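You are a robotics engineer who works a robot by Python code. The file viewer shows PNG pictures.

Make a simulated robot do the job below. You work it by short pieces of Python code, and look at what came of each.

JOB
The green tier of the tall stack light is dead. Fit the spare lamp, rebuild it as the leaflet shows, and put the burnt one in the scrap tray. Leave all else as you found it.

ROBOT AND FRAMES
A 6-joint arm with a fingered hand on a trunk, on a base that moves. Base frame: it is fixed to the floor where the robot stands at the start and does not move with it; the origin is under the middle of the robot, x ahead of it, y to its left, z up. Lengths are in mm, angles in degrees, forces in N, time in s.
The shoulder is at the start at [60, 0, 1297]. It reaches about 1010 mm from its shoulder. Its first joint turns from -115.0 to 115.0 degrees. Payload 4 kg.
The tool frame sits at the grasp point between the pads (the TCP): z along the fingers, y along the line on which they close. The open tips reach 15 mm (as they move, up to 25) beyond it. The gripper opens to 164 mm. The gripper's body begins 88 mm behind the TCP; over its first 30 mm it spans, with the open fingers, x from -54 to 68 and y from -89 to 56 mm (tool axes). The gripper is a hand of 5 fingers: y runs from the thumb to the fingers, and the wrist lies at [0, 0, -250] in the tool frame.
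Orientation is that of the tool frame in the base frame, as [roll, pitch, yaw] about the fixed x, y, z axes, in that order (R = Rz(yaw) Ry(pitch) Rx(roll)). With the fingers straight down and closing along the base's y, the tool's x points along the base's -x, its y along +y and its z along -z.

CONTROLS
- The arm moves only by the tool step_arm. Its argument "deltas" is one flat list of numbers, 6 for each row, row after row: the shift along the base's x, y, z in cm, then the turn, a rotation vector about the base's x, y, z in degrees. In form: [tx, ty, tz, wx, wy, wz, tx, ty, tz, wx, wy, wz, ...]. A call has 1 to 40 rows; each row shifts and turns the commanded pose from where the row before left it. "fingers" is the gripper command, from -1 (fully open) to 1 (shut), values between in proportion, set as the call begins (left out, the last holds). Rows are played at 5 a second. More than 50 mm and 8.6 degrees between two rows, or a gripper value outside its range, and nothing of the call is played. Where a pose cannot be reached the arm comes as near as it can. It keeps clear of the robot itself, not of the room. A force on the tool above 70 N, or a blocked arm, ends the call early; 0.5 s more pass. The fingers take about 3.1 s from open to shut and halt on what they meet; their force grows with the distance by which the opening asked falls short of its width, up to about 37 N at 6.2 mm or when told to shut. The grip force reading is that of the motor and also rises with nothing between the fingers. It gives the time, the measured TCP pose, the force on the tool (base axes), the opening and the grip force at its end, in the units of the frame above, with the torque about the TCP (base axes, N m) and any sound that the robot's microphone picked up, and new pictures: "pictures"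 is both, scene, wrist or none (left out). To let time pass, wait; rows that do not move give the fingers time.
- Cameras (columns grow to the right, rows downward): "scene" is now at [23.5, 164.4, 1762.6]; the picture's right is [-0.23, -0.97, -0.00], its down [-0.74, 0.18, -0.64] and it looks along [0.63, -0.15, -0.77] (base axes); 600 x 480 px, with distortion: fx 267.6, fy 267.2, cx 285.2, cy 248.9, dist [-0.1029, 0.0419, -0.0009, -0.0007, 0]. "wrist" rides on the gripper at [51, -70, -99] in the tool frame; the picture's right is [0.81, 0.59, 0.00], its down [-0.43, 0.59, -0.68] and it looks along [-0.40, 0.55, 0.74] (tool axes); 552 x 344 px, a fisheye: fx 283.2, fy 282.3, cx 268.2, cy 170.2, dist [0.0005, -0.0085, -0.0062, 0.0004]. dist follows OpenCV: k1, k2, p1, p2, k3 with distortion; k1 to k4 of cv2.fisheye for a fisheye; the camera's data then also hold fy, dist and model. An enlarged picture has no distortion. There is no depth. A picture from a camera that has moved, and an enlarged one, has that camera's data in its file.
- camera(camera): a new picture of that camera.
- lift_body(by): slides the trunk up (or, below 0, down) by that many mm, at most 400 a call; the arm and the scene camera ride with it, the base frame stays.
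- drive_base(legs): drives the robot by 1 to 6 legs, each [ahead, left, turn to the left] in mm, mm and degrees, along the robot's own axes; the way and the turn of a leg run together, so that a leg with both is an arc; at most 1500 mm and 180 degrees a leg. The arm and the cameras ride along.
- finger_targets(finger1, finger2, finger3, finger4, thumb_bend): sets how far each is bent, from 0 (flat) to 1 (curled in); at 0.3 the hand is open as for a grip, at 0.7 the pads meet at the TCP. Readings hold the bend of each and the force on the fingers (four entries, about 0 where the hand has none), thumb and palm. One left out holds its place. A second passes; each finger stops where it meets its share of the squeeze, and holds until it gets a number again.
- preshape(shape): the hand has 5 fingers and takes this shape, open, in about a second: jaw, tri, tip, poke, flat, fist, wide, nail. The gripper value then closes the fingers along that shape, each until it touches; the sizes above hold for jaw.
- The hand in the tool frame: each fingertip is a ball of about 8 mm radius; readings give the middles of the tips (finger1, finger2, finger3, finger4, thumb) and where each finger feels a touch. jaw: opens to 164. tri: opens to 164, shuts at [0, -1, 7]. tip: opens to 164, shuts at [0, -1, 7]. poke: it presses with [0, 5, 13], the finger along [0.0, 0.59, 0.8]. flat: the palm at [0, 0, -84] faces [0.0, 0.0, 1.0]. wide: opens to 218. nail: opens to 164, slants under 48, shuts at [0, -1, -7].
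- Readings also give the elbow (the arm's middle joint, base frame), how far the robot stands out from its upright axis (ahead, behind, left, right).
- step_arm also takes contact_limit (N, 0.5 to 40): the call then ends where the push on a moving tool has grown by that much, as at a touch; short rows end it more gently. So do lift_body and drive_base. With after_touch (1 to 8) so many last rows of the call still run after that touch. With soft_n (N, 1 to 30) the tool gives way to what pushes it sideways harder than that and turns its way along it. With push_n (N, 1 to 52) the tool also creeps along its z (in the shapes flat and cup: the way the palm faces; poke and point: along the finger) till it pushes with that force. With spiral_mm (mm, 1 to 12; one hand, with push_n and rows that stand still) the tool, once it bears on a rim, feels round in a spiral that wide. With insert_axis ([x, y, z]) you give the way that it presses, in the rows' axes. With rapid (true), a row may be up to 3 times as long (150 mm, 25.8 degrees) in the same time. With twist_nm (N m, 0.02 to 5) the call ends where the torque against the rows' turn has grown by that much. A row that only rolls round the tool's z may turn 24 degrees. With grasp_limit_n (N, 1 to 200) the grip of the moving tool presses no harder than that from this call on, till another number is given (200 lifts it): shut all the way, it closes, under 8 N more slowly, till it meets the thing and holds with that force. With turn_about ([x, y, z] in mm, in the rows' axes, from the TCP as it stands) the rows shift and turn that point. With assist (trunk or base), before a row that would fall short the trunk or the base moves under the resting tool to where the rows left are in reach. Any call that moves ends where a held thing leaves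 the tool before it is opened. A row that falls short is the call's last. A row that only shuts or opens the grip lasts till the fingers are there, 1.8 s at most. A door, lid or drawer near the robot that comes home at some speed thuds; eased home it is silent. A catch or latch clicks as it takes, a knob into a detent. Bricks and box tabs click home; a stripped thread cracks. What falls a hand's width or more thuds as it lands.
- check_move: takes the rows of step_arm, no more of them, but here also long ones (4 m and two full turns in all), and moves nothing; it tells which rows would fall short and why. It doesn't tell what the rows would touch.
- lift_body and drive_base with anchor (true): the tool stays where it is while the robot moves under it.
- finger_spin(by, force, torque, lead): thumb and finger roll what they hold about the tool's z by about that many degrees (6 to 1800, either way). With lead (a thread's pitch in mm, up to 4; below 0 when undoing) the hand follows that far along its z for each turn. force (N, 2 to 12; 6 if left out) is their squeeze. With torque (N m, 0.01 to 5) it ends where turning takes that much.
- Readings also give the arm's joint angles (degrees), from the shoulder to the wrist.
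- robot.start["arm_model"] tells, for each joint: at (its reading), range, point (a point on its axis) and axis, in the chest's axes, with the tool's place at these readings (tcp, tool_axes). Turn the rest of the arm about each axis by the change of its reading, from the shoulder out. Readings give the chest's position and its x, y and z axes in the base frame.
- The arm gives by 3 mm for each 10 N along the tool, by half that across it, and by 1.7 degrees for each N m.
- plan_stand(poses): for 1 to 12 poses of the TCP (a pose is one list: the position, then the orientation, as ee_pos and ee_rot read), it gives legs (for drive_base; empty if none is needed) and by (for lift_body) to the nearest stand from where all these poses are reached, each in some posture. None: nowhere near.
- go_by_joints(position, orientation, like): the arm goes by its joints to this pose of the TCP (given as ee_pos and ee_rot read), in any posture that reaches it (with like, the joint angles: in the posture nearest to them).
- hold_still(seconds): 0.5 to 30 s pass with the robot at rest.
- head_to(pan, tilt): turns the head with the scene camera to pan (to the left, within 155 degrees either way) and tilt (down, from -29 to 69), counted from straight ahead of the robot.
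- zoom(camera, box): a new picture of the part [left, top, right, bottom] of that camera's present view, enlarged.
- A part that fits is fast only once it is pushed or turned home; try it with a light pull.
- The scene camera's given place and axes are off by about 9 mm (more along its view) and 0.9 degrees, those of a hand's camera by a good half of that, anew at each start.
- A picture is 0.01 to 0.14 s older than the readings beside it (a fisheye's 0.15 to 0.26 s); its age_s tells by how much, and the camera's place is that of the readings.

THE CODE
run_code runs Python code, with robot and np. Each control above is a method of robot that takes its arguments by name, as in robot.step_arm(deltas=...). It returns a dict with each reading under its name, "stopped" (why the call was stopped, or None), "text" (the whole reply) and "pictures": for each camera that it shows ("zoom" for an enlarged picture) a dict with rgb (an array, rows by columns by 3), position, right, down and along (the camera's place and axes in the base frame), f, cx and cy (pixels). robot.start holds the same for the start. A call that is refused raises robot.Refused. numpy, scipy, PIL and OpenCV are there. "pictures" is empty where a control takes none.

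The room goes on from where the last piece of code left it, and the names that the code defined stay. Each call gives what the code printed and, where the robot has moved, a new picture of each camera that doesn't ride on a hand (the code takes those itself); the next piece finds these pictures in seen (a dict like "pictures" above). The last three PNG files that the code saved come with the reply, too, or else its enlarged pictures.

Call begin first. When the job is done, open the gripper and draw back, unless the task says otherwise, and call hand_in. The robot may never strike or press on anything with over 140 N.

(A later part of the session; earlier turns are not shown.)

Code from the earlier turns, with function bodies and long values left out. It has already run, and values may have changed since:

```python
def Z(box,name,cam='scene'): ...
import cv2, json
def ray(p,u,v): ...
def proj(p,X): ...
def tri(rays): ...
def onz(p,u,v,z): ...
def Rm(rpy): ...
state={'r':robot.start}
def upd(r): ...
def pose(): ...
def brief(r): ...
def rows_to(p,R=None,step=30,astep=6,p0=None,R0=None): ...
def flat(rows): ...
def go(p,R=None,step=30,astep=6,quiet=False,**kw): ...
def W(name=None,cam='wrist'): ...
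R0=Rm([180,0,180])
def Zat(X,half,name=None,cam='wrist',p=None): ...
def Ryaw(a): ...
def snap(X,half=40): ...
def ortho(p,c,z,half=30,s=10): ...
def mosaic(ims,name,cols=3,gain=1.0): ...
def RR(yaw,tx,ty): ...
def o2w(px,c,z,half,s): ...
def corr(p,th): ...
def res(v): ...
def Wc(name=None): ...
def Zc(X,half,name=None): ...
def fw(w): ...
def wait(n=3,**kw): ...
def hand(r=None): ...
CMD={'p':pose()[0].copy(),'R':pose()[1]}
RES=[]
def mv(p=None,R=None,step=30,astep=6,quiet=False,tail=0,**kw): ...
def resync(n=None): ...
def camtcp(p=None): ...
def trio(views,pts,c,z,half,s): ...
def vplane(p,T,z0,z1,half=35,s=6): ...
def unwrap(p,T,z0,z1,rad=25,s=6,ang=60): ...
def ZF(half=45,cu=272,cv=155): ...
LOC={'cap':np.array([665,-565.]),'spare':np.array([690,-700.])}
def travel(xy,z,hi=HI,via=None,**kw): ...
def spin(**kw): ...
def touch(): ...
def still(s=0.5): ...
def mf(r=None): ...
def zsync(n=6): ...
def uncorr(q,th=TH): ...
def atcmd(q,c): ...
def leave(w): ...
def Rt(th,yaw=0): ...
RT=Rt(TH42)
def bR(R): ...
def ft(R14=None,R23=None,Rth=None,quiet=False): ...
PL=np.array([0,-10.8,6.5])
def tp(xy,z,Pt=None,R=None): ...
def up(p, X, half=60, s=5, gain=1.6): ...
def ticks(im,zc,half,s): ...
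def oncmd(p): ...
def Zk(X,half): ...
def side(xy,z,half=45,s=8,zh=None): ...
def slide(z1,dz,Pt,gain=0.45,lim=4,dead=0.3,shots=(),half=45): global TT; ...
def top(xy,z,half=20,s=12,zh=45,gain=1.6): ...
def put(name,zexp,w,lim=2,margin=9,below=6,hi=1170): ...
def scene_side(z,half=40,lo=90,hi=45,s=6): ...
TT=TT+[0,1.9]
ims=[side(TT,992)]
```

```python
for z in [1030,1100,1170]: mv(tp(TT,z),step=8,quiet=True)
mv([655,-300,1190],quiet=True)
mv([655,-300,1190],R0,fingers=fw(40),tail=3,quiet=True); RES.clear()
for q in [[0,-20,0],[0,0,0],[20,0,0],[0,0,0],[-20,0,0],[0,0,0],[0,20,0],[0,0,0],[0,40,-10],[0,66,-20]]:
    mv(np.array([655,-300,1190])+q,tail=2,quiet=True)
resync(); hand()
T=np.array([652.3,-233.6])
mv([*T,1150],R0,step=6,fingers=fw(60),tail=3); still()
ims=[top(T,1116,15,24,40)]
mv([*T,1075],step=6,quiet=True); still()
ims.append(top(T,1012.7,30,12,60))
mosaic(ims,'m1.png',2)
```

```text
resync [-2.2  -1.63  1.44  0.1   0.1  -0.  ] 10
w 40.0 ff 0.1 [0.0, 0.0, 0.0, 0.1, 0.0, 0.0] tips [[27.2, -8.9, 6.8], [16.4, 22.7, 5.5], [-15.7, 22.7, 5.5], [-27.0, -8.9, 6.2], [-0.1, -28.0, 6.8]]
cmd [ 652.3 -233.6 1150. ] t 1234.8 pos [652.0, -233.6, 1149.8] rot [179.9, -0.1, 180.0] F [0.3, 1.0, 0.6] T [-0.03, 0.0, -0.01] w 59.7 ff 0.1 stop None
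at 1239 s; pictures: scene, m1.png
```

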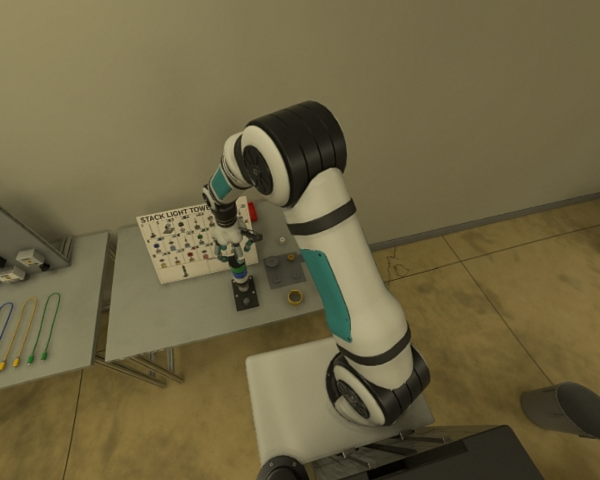

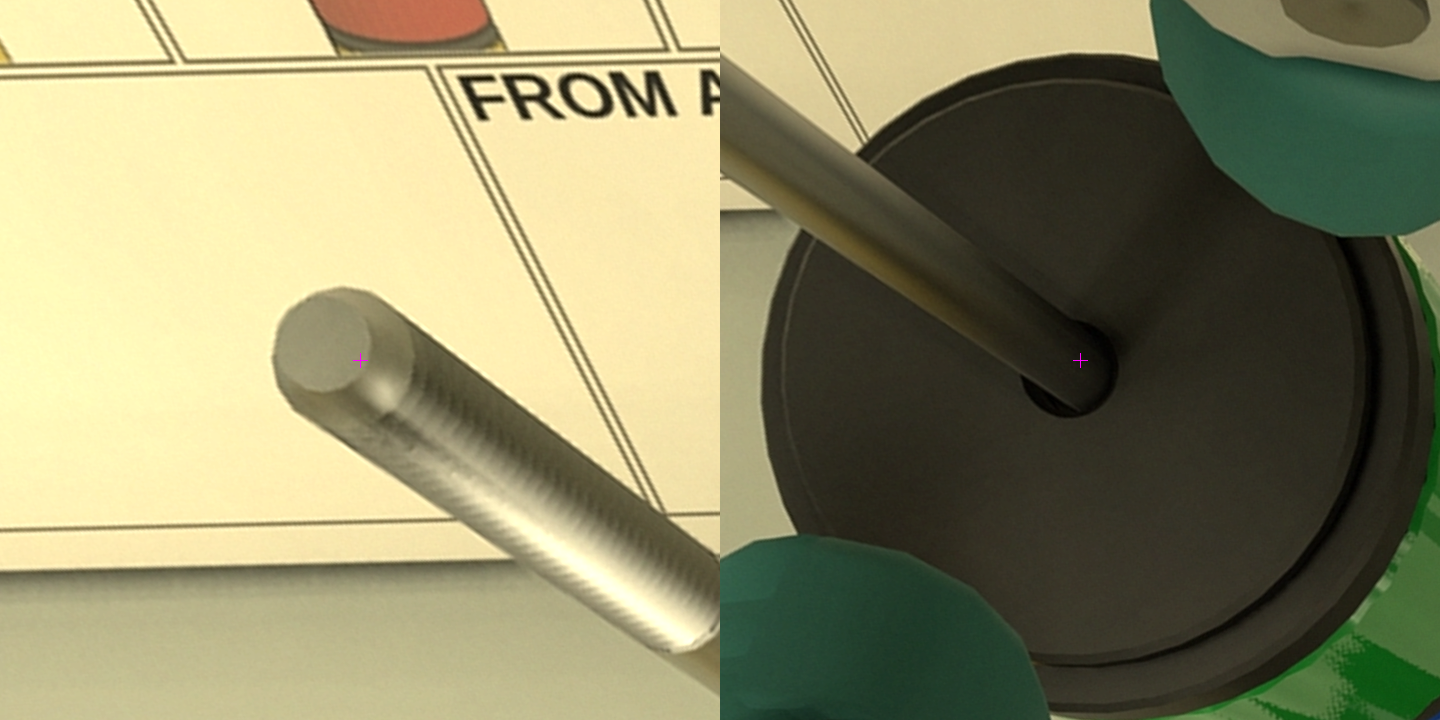

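```python
T=np.array([652.2,-233.5])
mv([*T,1170],step=10,quiet=True)
travel(LOC['ylamp'],855,fingers=fw(40)); still()
mosaic([top(LOC['ylamp'],824,23,12,50)],'m1.png',1)
```

```text
cmd [ 845. -440.  855.] t 1246.1 pos [846.9, -438.9, 853.7] rot [179.9, 0.0, 180.0] F [0.0, -0.5, -0.4] T [-0.03, 0.0, 0.0] w 39.8 ff 0.1 stop None
at 1247 s; pictures: scene, m1.png
```

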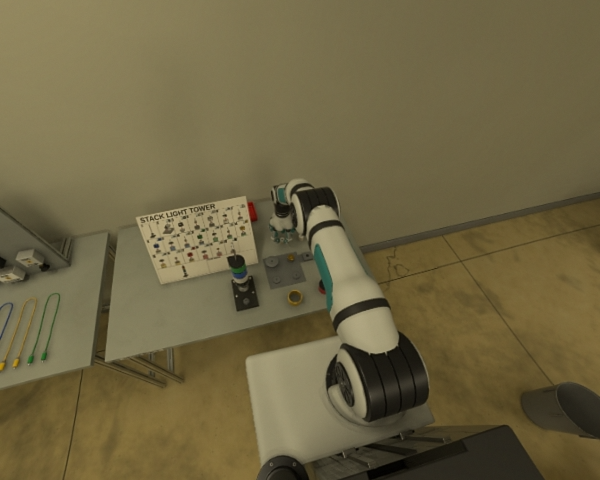

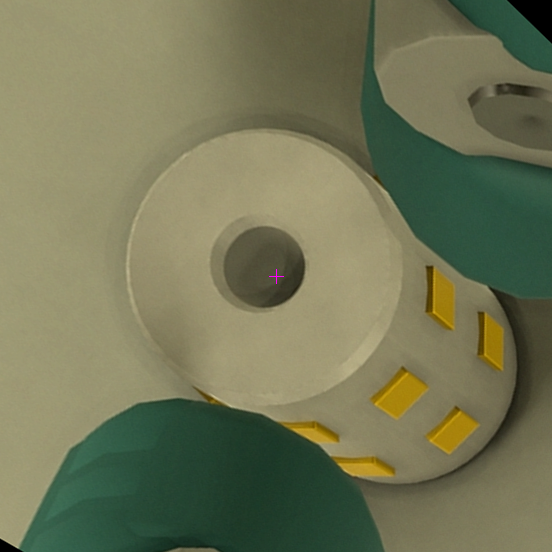

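```python
def pick(xy,z,w=None,f=7,n=8,lift=25):
    r=mv([*xy,z+14],step=6,quiet=True,**({} if w is None else dict(fingers=fw(w))))
    r=mv([*xy,z],step=2,contact_limit=2,tail=1)
    if r['stopped']: print('TOUCHED EARLY'); return False
    r=wait(n,fingers=1,grasp_limit_n=f); still(1); print(mf()); hand(); touch()
    mv([*xy,z+lift],step=2.5,quiet=True); still(1); print(mf(),state['r']['finger forces']); return True
pick(LOC['ylamp']+[0.6,0.9],821)
RY=Ryaw(23)
mv([*CMD['p'][:2],1170],quiet=True); mv([*T,1170],RY,quiet=True); mv([*T,1146],step=4,tail=1); still(1)
def sideW(z,half=20,s=16,lo=25,hi=25,gain=1.6):
    zk=Zk([*T,z],50); im=np.clip(vplane(zk,T,z-lo,z+hi,half,s)*gain,0,255).astype(np.uint8)
    cv2.line(im,(half*s,0),(half*s,im.shape[0]),(255,0,255),1); return im
mosaic([sideW(1130,lo=30,hi=22),scene_side(1125,half=25,lo=55,hi=35,s=9)],'m1.png',2)
```

```text
cmd [ 845.6 -439.1  821. ] t 1249.7 pos [846.1, -438.8, 821.3] rot [179.9, 0.1, -179.9] F [-0.3, -0.8, -0.3] T [-0.02, 0.04, 0.0] w 39.8 ff 0.1 stop None
[-0.04  0.08 -0.2 ]
w 17.1 ff 6.6 [5.5, 5.5, 5.4, 5.2, 6.1, 0.0] tips [[16.1, -6.1, 7.2], [8.7, 12.7, 7.2], [-8.9, 12.8, 7.7], [-16.7, -4.8, 6.3], [-0.1, -18.1, 7.0]]
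touch [[10.8, -2.5, 6.9], [7.2, 8.2, 7.2], [-6.7, 6.4, 6.4], [-10.4, -3.0, 7.5], [-0.1, -12.1, 7.1]]
[ 0.1   0.1  -0.47] [6.6, 7.1, 6.9, 6.4, 8.0, 0.1]
cmd [ 652.2 -233.5 1146. ] t 1263.6 pos [654.5, -231.3, 1146.0] rot [-179.9, 0.0, -156.8] F [-0.2, -0.2, -1.0] T [0.0, 0.0, 0.03] w 17.8 ff 7.6 stop None
at 1265 s; pictures: scene, m1.png
```

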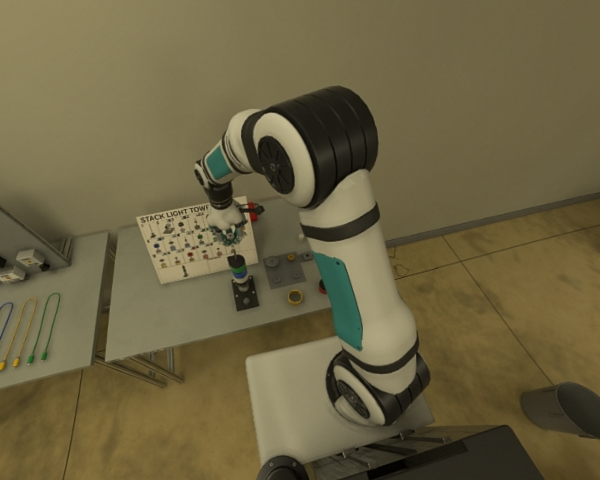

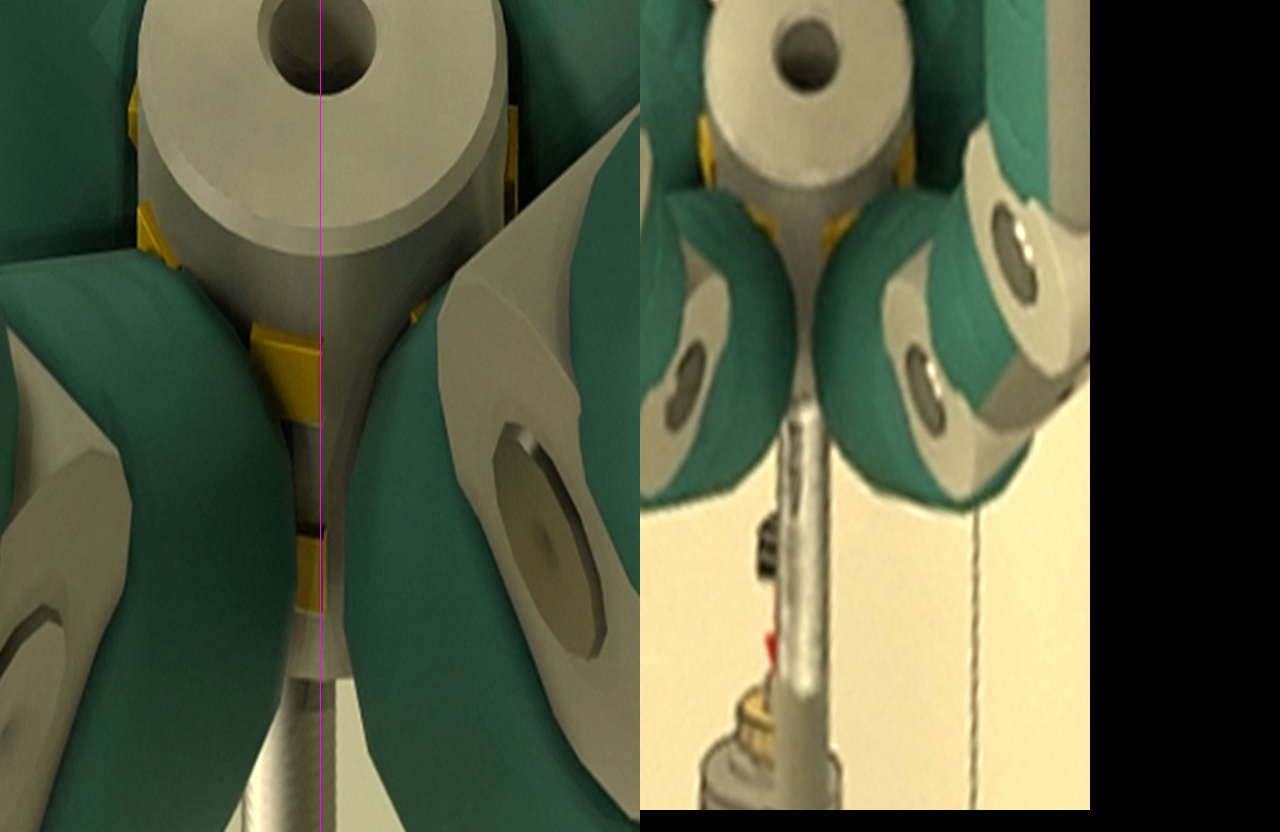

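```python
TC=T+[-2.0,0.2]
mv([*TC,1143],step=1,tail=1,quiet=True); still(1)
ims=[sideW(1130,lo=30,hi=22),scene_side(1125,half=25,lo=55,hi=35,s=9)]
mosaic(ims,'m1.png',2)
```

```text
at 1267 s; pictures: scene, m1.png
```

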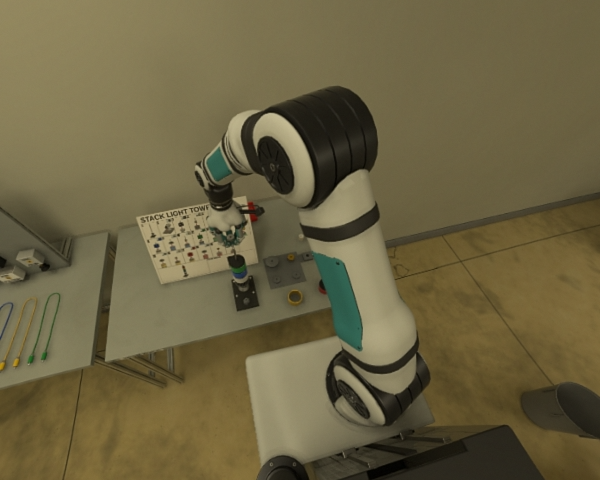

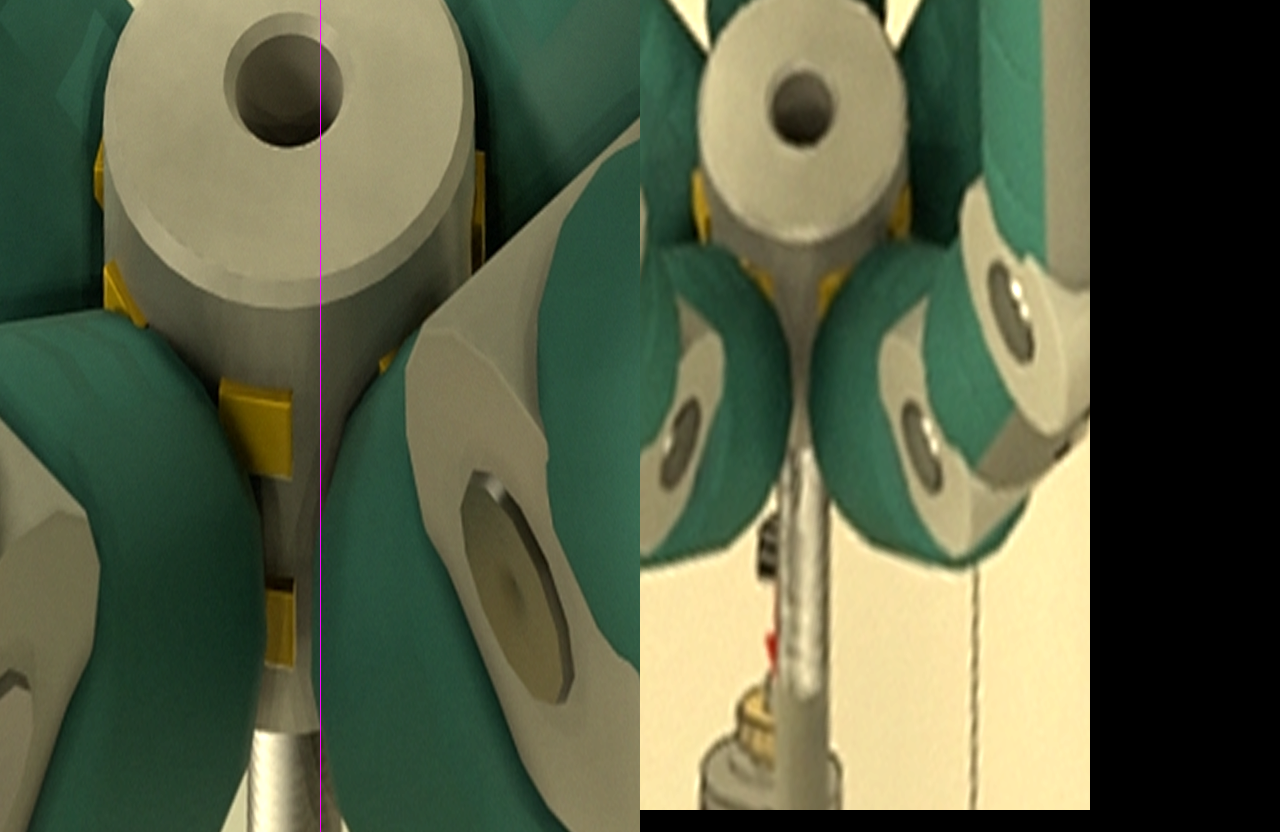

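```python
TC=TC+[0.3,-0.2]
def down(z1,dz=15,lim=3,gain=0.2,dead=0.5,step=2.5):
    global TC
    z=CMD['p'][2]; n=max(1,int(np.ceil(abs(z1-z)/dz)))
    for zz in np.linspace(z,z1,n+1)[1:]:
        r=mv([*TC,zz],step=step,contact_limit=lim,quiet=True); st=r['stopped']; still(1.0); F=mf()
        print(round(CMD['p'][2],1),TC,F)
        if st: return False
        TC=TC+np.clip(np.where(np.abs(F[:2])>dead,F[:2]*gain,0),-0.6,0.6)
    return True
ok=down(1128,15,lim=2,step=0.7) and down(1042)
if ok:
    r=mv([*TC,1030],step=0.5,contact_limit=1.5); still(1); print(mf()); hand()
mosaic([ZF(55)['rgb']],'m1.png',1,1.6)
```

```text
1128.0 [ 650.5 -233.5] [0.81 0.1  0.27]
1113.7 [ 650.66 -233.5 ] [-0.09  0.03  0.09]
1099.3 [ 650.66 -233.5 ] [ 0.65  0.58 -0.08]
1085.0 [ 650.79 -233.38] [1.06 1.69 0.54]
1070.7 [ 651.   -233.05] [ 0.71 -0.3  -0.05]
1056.3 [ 651.15 -233.05] [ 0.83 -0.16 -0.03]
1042.0 [ 651.31 -233.05] [ 0.2  -0.37  0.  ]
!! stopped in row 21: the force on the tool changed by as much as was asked; the commanded pose now lies on the row's line, as far along as the tool got []
cmd [ 651.31 -233.05 1031.2 ] t 1292.7 pos [650.8, -232.0, 1031.2] rot [180.0, 0.0, -156.8] F [-0.5, -0.1, 0.2] T [0.0, -0.03, -0.02] w 18.0 ff 7.2 stop stopped in row 21: the force on the tool changed by as much as was asked; the commanded pose now lies on the row's line, as far along as the tool got
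[ 0.81 -0.71  0.88]
w 18.2 ff 6.7 [7.0, 7.3, 7.0, 6.9, 8.0, 0.1] tips [[15.6, -4.2, 6.8], [9.1, 14.0, 6.7], [-9.4, 13.0, 7.2], [-15.8, -4.9, 6.1], [0.4, -17.6, 5.9]]
at 1294 s; pictures: scene, m1.png
```

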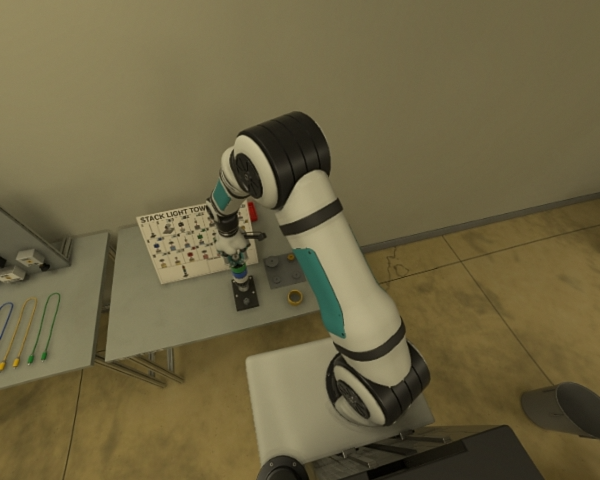

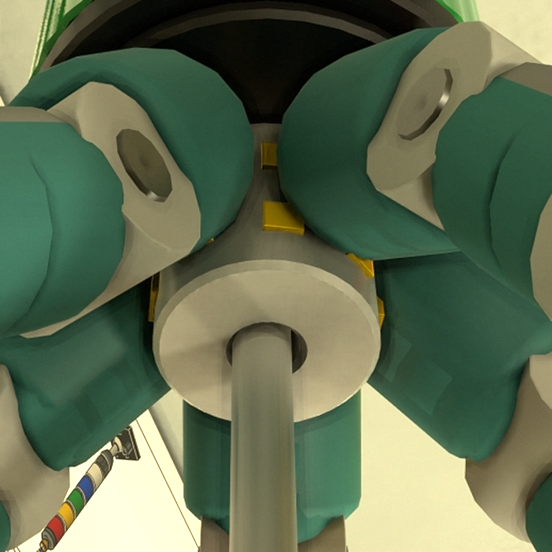

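```python
def leaveT(w):
    xy=CMD['p'][:2].copy()
    wait(6,fingers=fw(w)); still(); im2=ZF(80)['rgb']; RES.clear()
    for z in np.linspace(CMD['p'][2],1170,6)[1:]: mv([*xy,z],step=10,quiet=True,tail=1)
    zsync(5); return im2
ims=[leaveT(42)]
mv([*LOC['yellow'],1170],quiet=True,fingers=fw(74)); mv([*LOC['yellow'],870],tail=1); still()
ims.append(top(LOC['yellow'],832,34.5,8,75))
mosaic(ims,'m1.png',2,1.2)
```

```text
zsync [-0.49  0.99  1.18 -0.09 -0.04  0.2 ]
cmd [ 556. -425.  870.] t 1306.5 pos [556.4, -424.0, 869.6] rot [180.0, 0.0, -156.8] F [0.2, 0.5, 0.1] T [0.01, 0.03, -0.03] w 73.8 ff 0.1 stop None
at 1307 s; pictures: scene, m1.png
```

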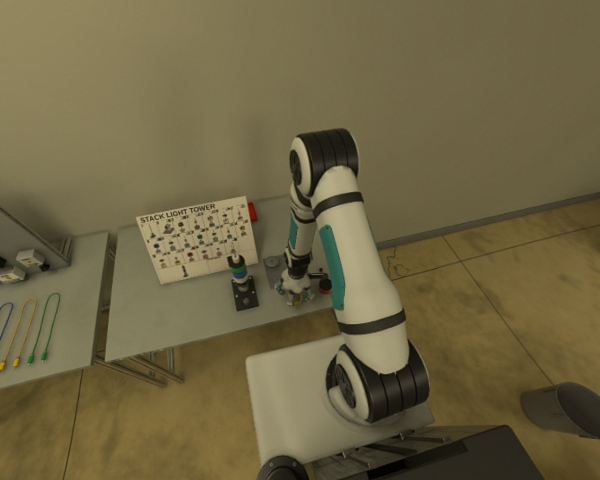

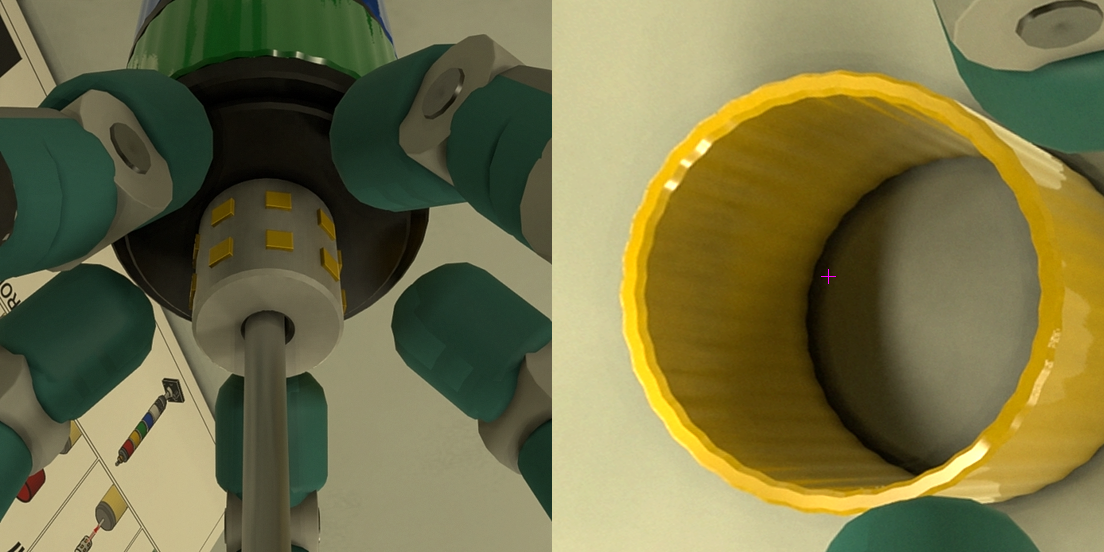

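```python
ok=pick(np.array([554.2,-426.6]),828.5,n=10)
if ok:
    mv([*CMD['p'][:2],1170],quiet=True); mv([*TC,1170],quiet=True)
    mv([*TC,1075],step=8,contact_limit=3,quiet=True); r=mv([*TC,1048],step=3,contact_limit=2); still(1)
    def sideL(z,lo=45,hi=40,half=36,s=9,gain=1.6):
        zk=Zk([*T,z],85); im=np.clip(vplane(zk,T,z-lo,z+hi,half,s)*gain,0,255).astype(np.uint8)
        cv2.line(im,(half*s,0),(half*s,im.shape[0]),(255,0,255),1); return im
    mosaic([sideL(1025,lo=60,hi=45),scene_side(1025,half=45,lo=85,hi=70,s=6)],'m1.png',2)
```

```text
cmd [ 554.2 -426.6  828.5] t 1310.0 pos [553.8, -424.9, 829.1] rot [180.0, 0.0, -156.8] F [0.3, -0.7, -1.0] T [-0.01, -0.01, 0.0] w 73.8 ff 0.0 stop None
[-0.27 -0.03  0.56]
w 51.0 ff 6.4 [5.4, 6.9, 6.6, 6.6, 7.3, 0.0] tips [[31.8, -10.5, 5.7], [20.2, 26.5, 6.5], [-18.8, 27.5, 6.0], [-31.4, -10.5, 6.6], [0.3, -32.6, 7.7]]
touch [[26.0, -9.4, 5.5], [16.9, 21.8, 7.0], [-16.1, 22.6, 6.1], [-25.5, -9.0, 6.0], [0.2, -27.0, 6.9]]
[-0.02 -0.13 -0.11] [5.0, 7.3, 6.5, 6.6, 7.4, 0.0]
cmd [ 651.31 -233.05 1048.  ] t 1328.9 pos [652.1, -231.6, 1049.6] rot [-179.9, 0.0, -156.8] F [0.7, -0.3, -0.1] T [0.03, -0.04, 0.03] w 50.8 ff 6.9 stop None
at 1330 s; pictures: scene, m1.png
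```

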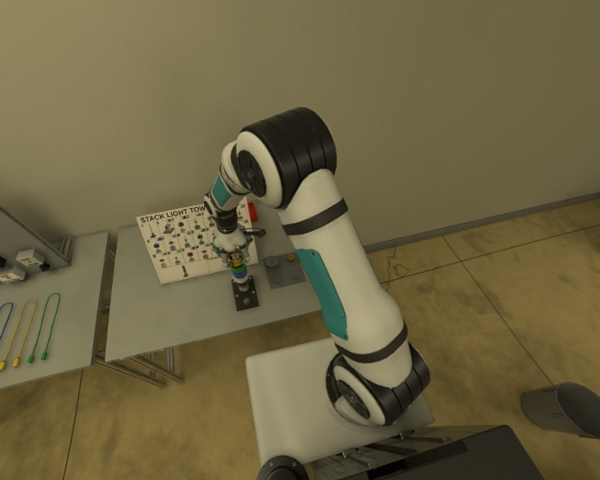

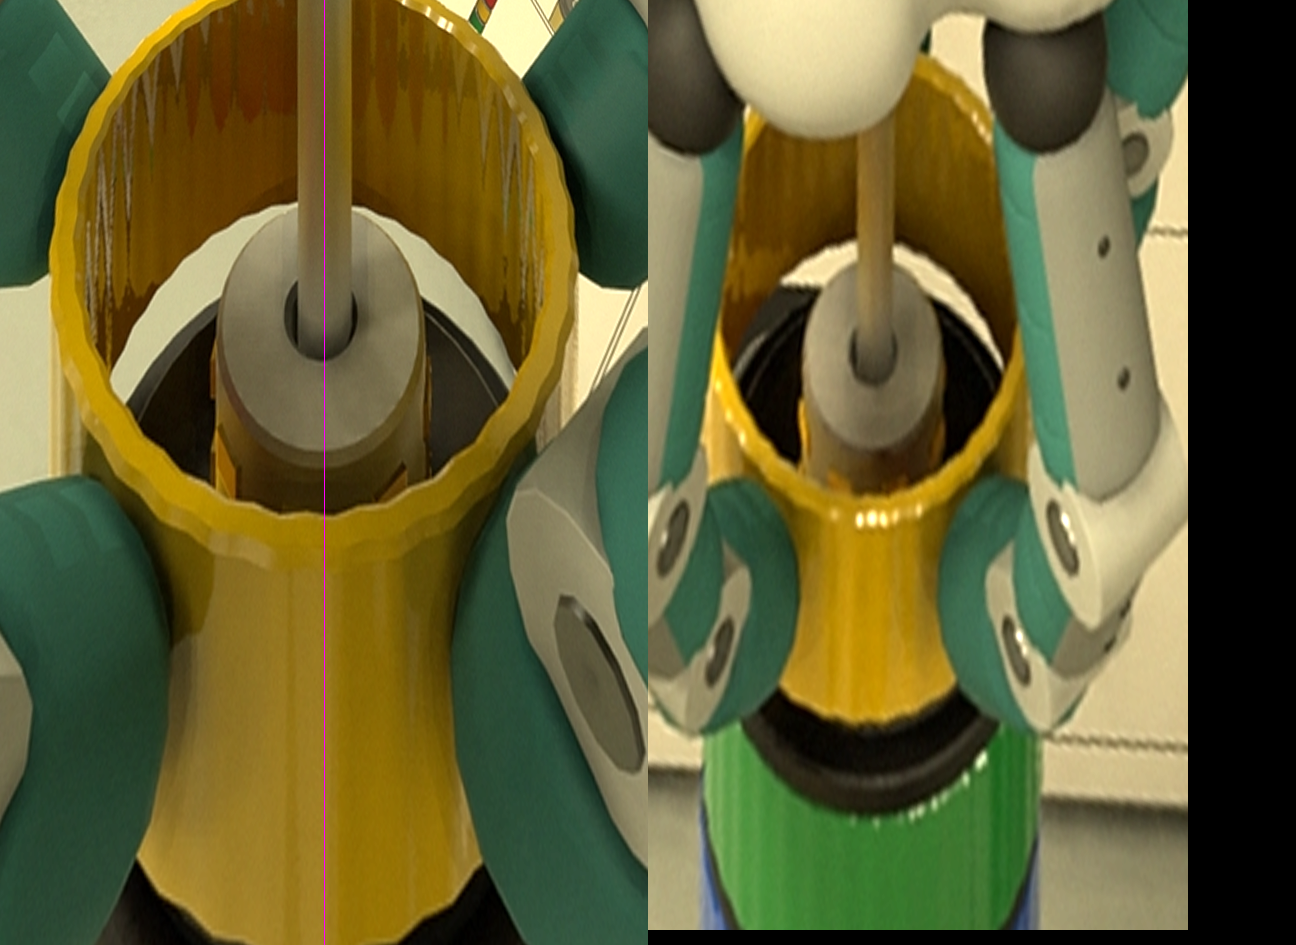

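```python
TC=TC+[0.9,-0.6]
mv([*TC,1048],step=1,quiet=True)
r=mv([*TC,1033],step=0.5,contact_limit=2); still(1); print(mf()); hand()
mosaic([sideL(1015,lo=60,hi=45),scene_side(1025,half=45,lo=85,hi=70,s=6)],'m1.png',2)
```

```text
!! stopped in row 24: the force on the tool changed by as much as was asked; the commanded pose now lies on the row's line, as far along as the tool got []
cmd [ 652.21 -233.65 1039.4 ] t 1336.0 pos [650.6, -232.7, 1039.4] rot [-179.9, -0.1, -156.8] F [-0.7, -0.6, -0.3] T [0.01, 0.01, 0.0] w 50.8 ff 6.7 stop stopped in row 24: the force on the tool changed by as much as was asked; the commanded pose now lies on the row's line, as far along as the tool got
[ 0.09  0.05 -0.02]
w 50.8 ff 6.9 [4.6, 5.4, 5.3, 6.0, 6.5, 0.1] tips [[30.7, -10.1, 6.3], [19.4, 26.6, 5.6], [-18.4, 24.9, 6.3], [-29.5, -9.6, 5.9], [0.1, -32.6, 6.0]]
at 1337 s; pictures: scene, m1.png
```

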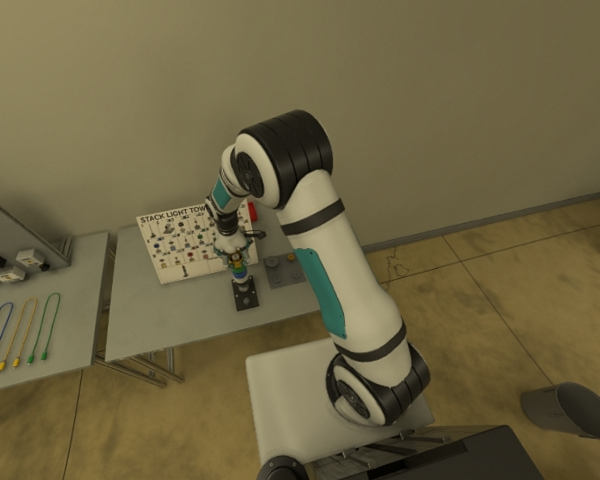

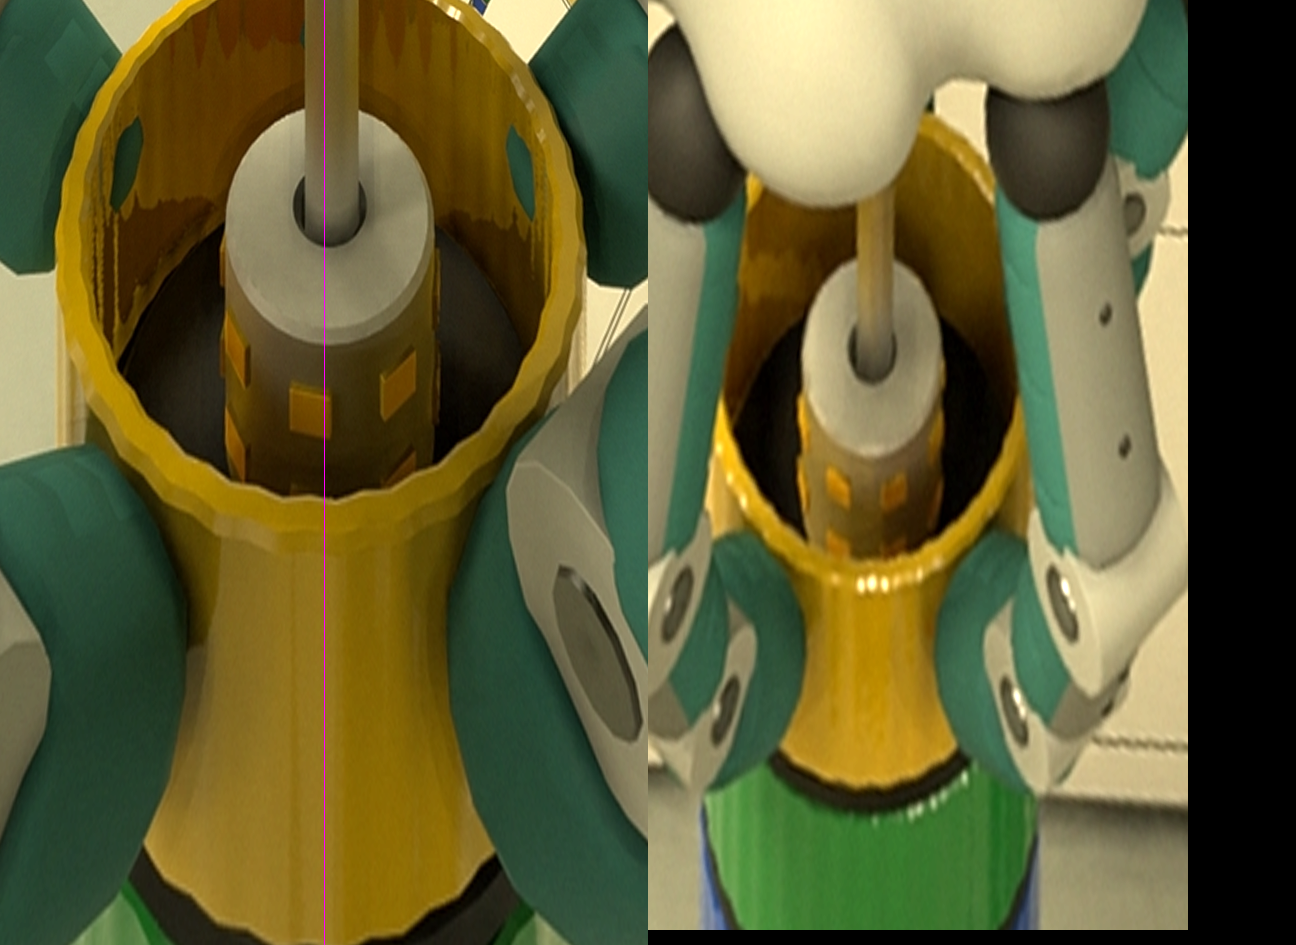

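```python
ims=[leaveT(74)]
P0=np.array([577,-560.])
mv([*P0,1170],quiet=True); mv([*P0,880],tail=1); still()
ims.append(top(P0,841.3,34.5,8,75,2.2))
mosaic(ims,'m1.png',2,1.2)
```

```text
zsync [-0.69  0.71 -0.5  -0.1  -0.02  0.2 ]
cmd [ 577. -560.  880.] t 1351.0 pos [576.4, -559.7, 878.6] rot [180.0, 0.0, -156.8] F [0.0, 0.5, -0.2] T [-0.03, 0.0, 0.0] w 74.3 ff 0.1 stop None
at 1351 s; pictures: scene, m1.png
```

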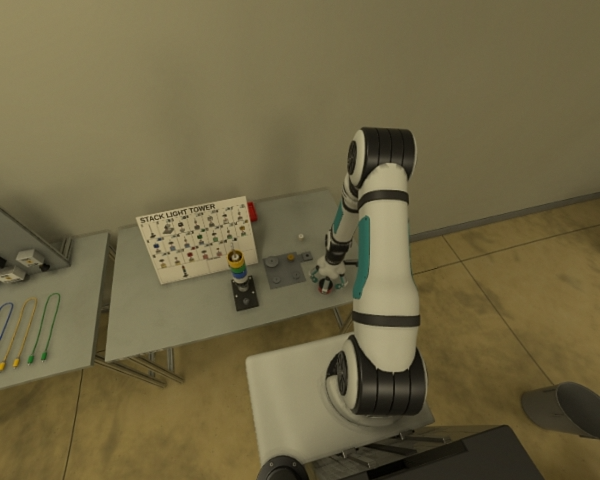

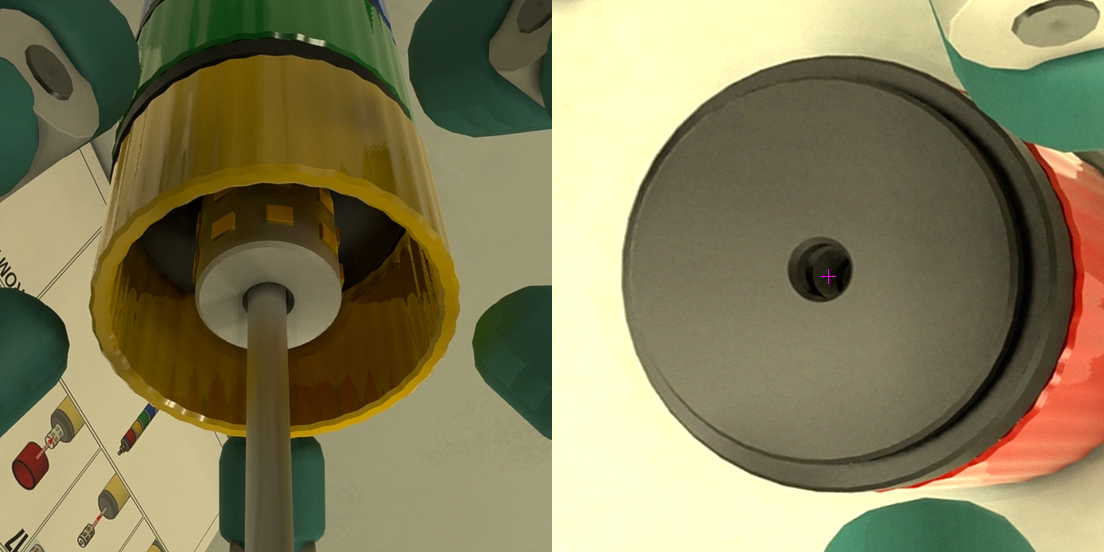

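```python
P0=np.array([577.7,-559.3])
ok=pick(P0,841.2,f=5,n=16,lift=12); ims=[ZF(80)['rgb']]
mosaic(ims,'m2.png',1,1.8)
```

```text
cmd [ 577.7 -559.3  841.2] t 1354.5 pos [577.2, -558.6, 840.0] rot [180.0, 0.0, -156.8] F [-0.4, -0.4, 0.3] T [0.01, -0.02, 0.02] w 74.3 ff 0.2 stop None
[-0.1   0.38  0.64]
w 51.2 ff 4.6 [3.6, 4.4, 4.6, 3.3, 5.0, 0.0] tips [[30.9, -10.2, 5.2], [19.4, 27.4, 6.0], [-20.1, 27.8, 6.1], [-31.9, -10.6, 5.7], [0.5, -32.3, 6.7]]
touch [[24.9, -7.4, 7.1], [16.3, 21.9, 7.0], [-17.4, 22.7, 8.3], [-27.7, -8.0, 5.8], [-0.9, -26.9, 7.5]]
[ 0.23  0.04 -0.21] [3.4, 4.7, 4.2, 3.3, 4.4, 0.0]
at 1362 s; pictures: scene, m2.png
```

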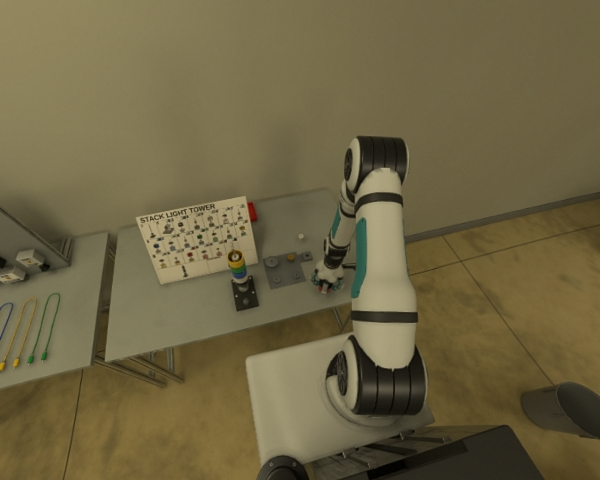

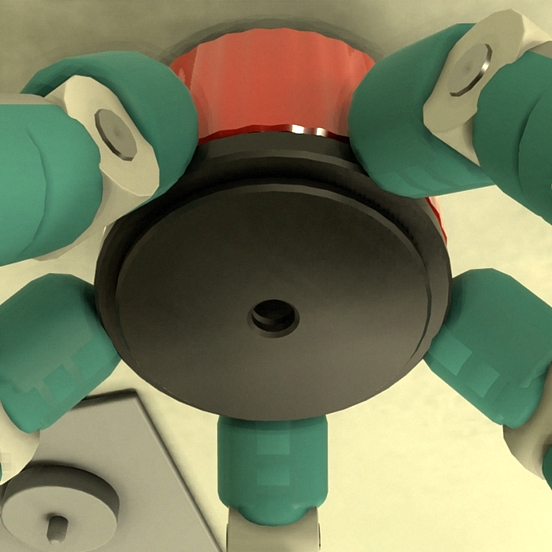

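```python
mv([*P0,845],step=2,quiet=True)
r=mv([*P0,837],step=0.5,contact_limit=1.5); still(0.5); print(mf())
wait(6,fingers=fw(68)); RES.clear()
for z in [846,850,855,850,846]: mv([*P0,z],tail=2,quiet=True)
zsync(5)
mv([*P0,842.0],step=1,tail=2); still()
ims=[ZF(80)['rgb']]
r=wait(16,fingers=1,grasp_limit_n=5); still(0.5); hand(); touch()
ims.append(ZF(80)['rgb'])
mv([*P0,848],step=1,tail=1); still(1); print(mf()); touch()
ims.append(ZF(80)['rgb'])
mosaic(ims,'m2.png',3,1.8)
```

```text
!! stopped in row 10: the force on the tool changed by as much as was asked; the commanded pose now lies on the row's line, as far along as the tool got []
cmd [ 577.7 -559.3  840.4] t 1366.0 pos [576.7, -559.2, 840.4] rot [180.0, 0.0, -156.8] F [1.0, 0.3, 0.2] T [0.0, 0.0, -0.01] w 51.7 ff 5.4 stop stopped in row 10: the force on the tool changed by as much as was asked; the commanded pose now lies on the row's line, as far along as the tool got
[-0.16 -0.06  0.17]
zsync [-1.24 -0.08 -0.06  0.    0.    0.2 ]
cmd [ 577.7 -559.3  842. ] t 1373.8 pos [577.7, -559.3, 842.6] rot [180.0, 0.0, -156.8] F [0.4, 0.6, -0.3] T [-0.01, -0.04, -0.01] w 68.2 ff 0.0 stop None
w 50.8 ff 4.5 [3.5, 5.3, 4.9, 3.5, 6.1, 0.1] tips [[30.9, -9.5, 6.0], [19.7, 26.7, 6.6], [-19.4, 26.6, 7.1], [-32.1, -8.7, 6.0], [0.2, -32.1, 5.8]]
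touch [[26.3, -8.4, 6.1], [17.1, 22.8, 6.5], [-16.8, 22.2, 7.0], [-27.5, -6.4, 6.4], [0.4, -26.0, 5.8]]
cmd [ 577.7 -559.3  848. ] t 1380.3 pos [575.9, -559.1, 849.8] rot [180.0, 0.0, -156.8] F [-0.8, -0.3, -0.5] T [0.03, -0.01, 0.0] w 50.8 ff 4.7 stop None
[ 0.36 -0.16 -0.19]
touch [[26.2, -6.8, 5.8], [17.5, 21.5, 5.8], [-16.8, 21.9, 6.9], [-27.2, -7.9, 6.4], [0.1, -27.1, 5.9]]
at 1381 s; pictures: scene, m2.png
```

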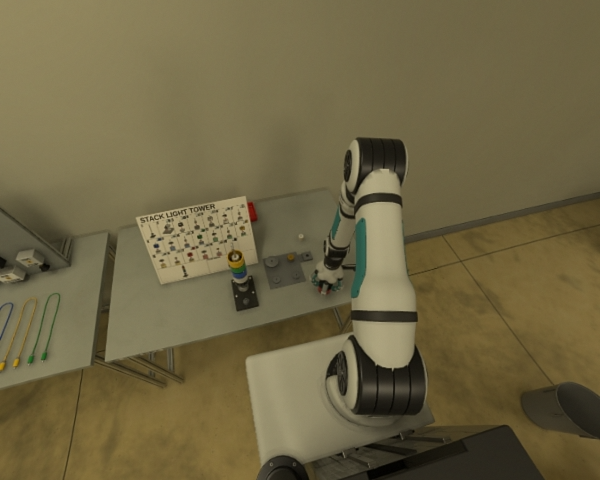

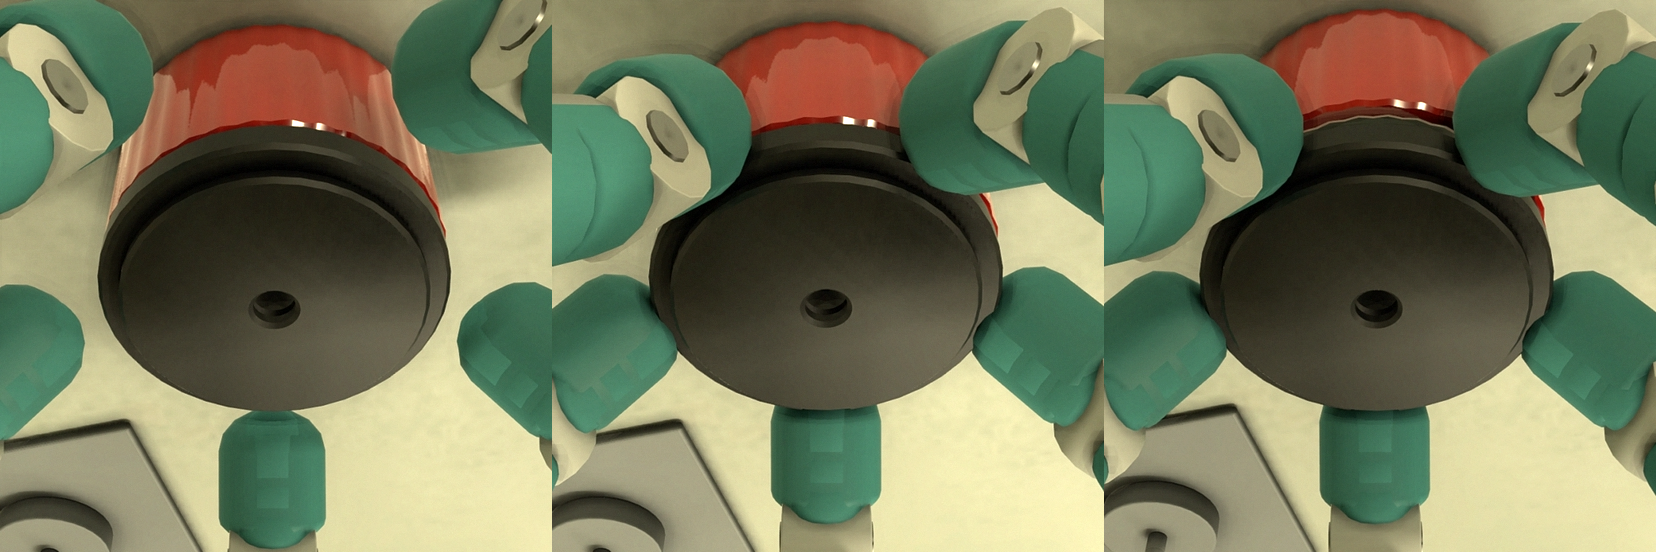

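```python
mv([*P0,880],step=5,quiet=True); mv([*P0,1170],step=20,quiet=True); TC=np.array([651.3,-233.6]); mv([*TC,1170],step=20,quiet=True)
r=mv([*TC,1138],step=3,contact_limit=2,tail=1); still(1); hand()
def both(zc,lo=60,hi=25,half=34):
    zk=Zk([*T,zc-15],75); im=np.clip(vplane(zk,T,zc-lo,zc+hi,half,10)*1.9,0,255).astype(np.uint8)
    cv2.line(im,(half*10,0),(half*10,im.shape[0]),(255,0,255),1)
    i2=scene_side(zc,half=40,lo=100,hi=40,s=6); return [im,i2]
mosaic(both(1137),'m1.png',2)
```

```text
cmd [ 651.3 -233.6 1138. ] t 1393.7 pos [649.7, -232.5, 1137.9] rot [179.8, 0.0, -156.9] F [0.7, 1.2, -1.5] T [-0.01, -0.04, -0.01] w 50.8 ff 5.1 stop None
w 50.8 ff 4.7 [3.3, 5.0, 5.3, 3.2, 6.2, 0.1] tips [[31.8, -10.0, 6.6], [20.0, 26.9, 5.2], [-19.7, 27.0, 6.3], [-32.1, -11.2, 6.6], [0.2, -32.1, 5.8]]
at 1395 s; pictures: scene, m1.png
```

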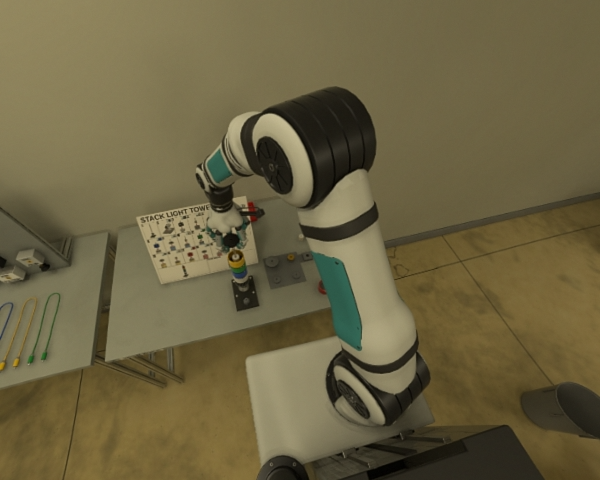

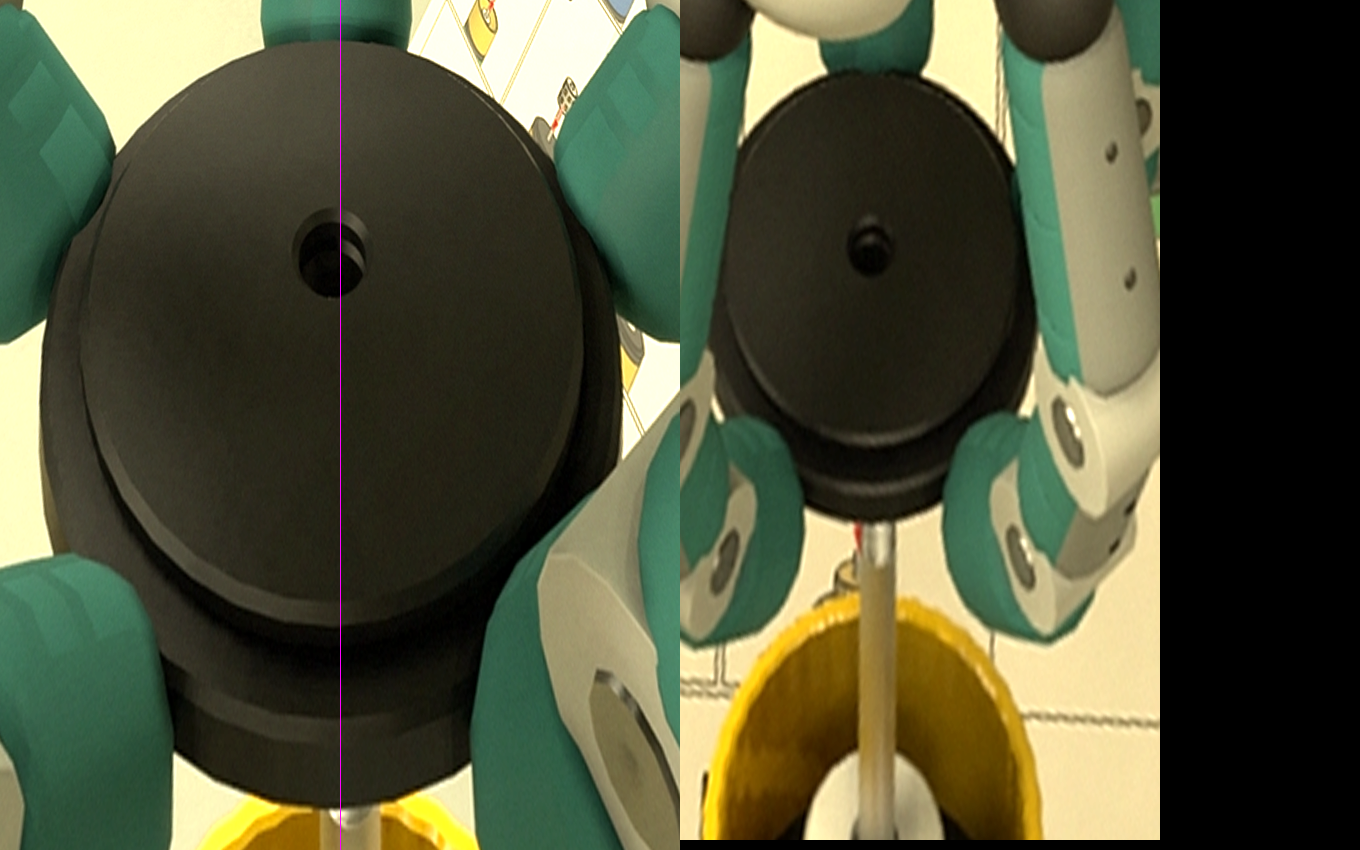

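```python
TC=TC+[1.5,-1.3]
mv([*TC,1135],step=1,quiet=True,tail=1); still(0.6)
ims=both(1134)
ok=down(1118,20,lim=1.8,step=0.7) and down(1060)
if ok:
    r=mv([*TC,1045],step=0.5,contact_limit=2); still(1); print(mf()); hand()
mosaic(ims,'m1.png',2)
mosaic([ZF(80)['rgb']],'m2.png',1,1.8)
```

```text
1118.0 [ 652.8 -234.9] [ 0.34 -0.13 -0.34]
1103.5 [ 652.8 -234.9] [ 0.71 -0.49 -0.22]
1089.0 [ 652.94 -234.9 ] [ 0.86 -0.13 -0.16]
1074.5 [ 653.11 -234.9 ] [ 0.42  0.07 -0.22]
1060.0 [ 653.11 -234.9 ] [0.61 0.96 0.02]
!! stopped in row 18: the force on the tool changed by as much as was asked; the commanded pose now lies on the row's line, as far along as the tool got []
cmd [ 653.19 -234.78 1050.9 ] t 1417.0 pos [651.7, -233.9, 1050.9] rot [179.9, 0.1, -156.9] F [-0.6, 0.6, 1.7] T [-0.01, -0.02, -0.03] w 50.9 ff 4.8 stop stopped in row 18: the force on the tool changed by as much as was asked; the commanded pose now lies on the row's line, as far along as the tool got
[ 0.81 -0.31  0.62]
w 51.1 ff 4.9 [3.4, 5.0, 5.9, 3.5, 6.6, 0.0] tips [[31.3, -10.8, 6.7], [20.0, 26.9, 5.2], [-19.7, 27.0, 6.3], [-31.6, -11.4, 6.1], [0.2, -32.1, 5.8]]
at 1418 s; pictures: scene, m1.png, m2.png
```

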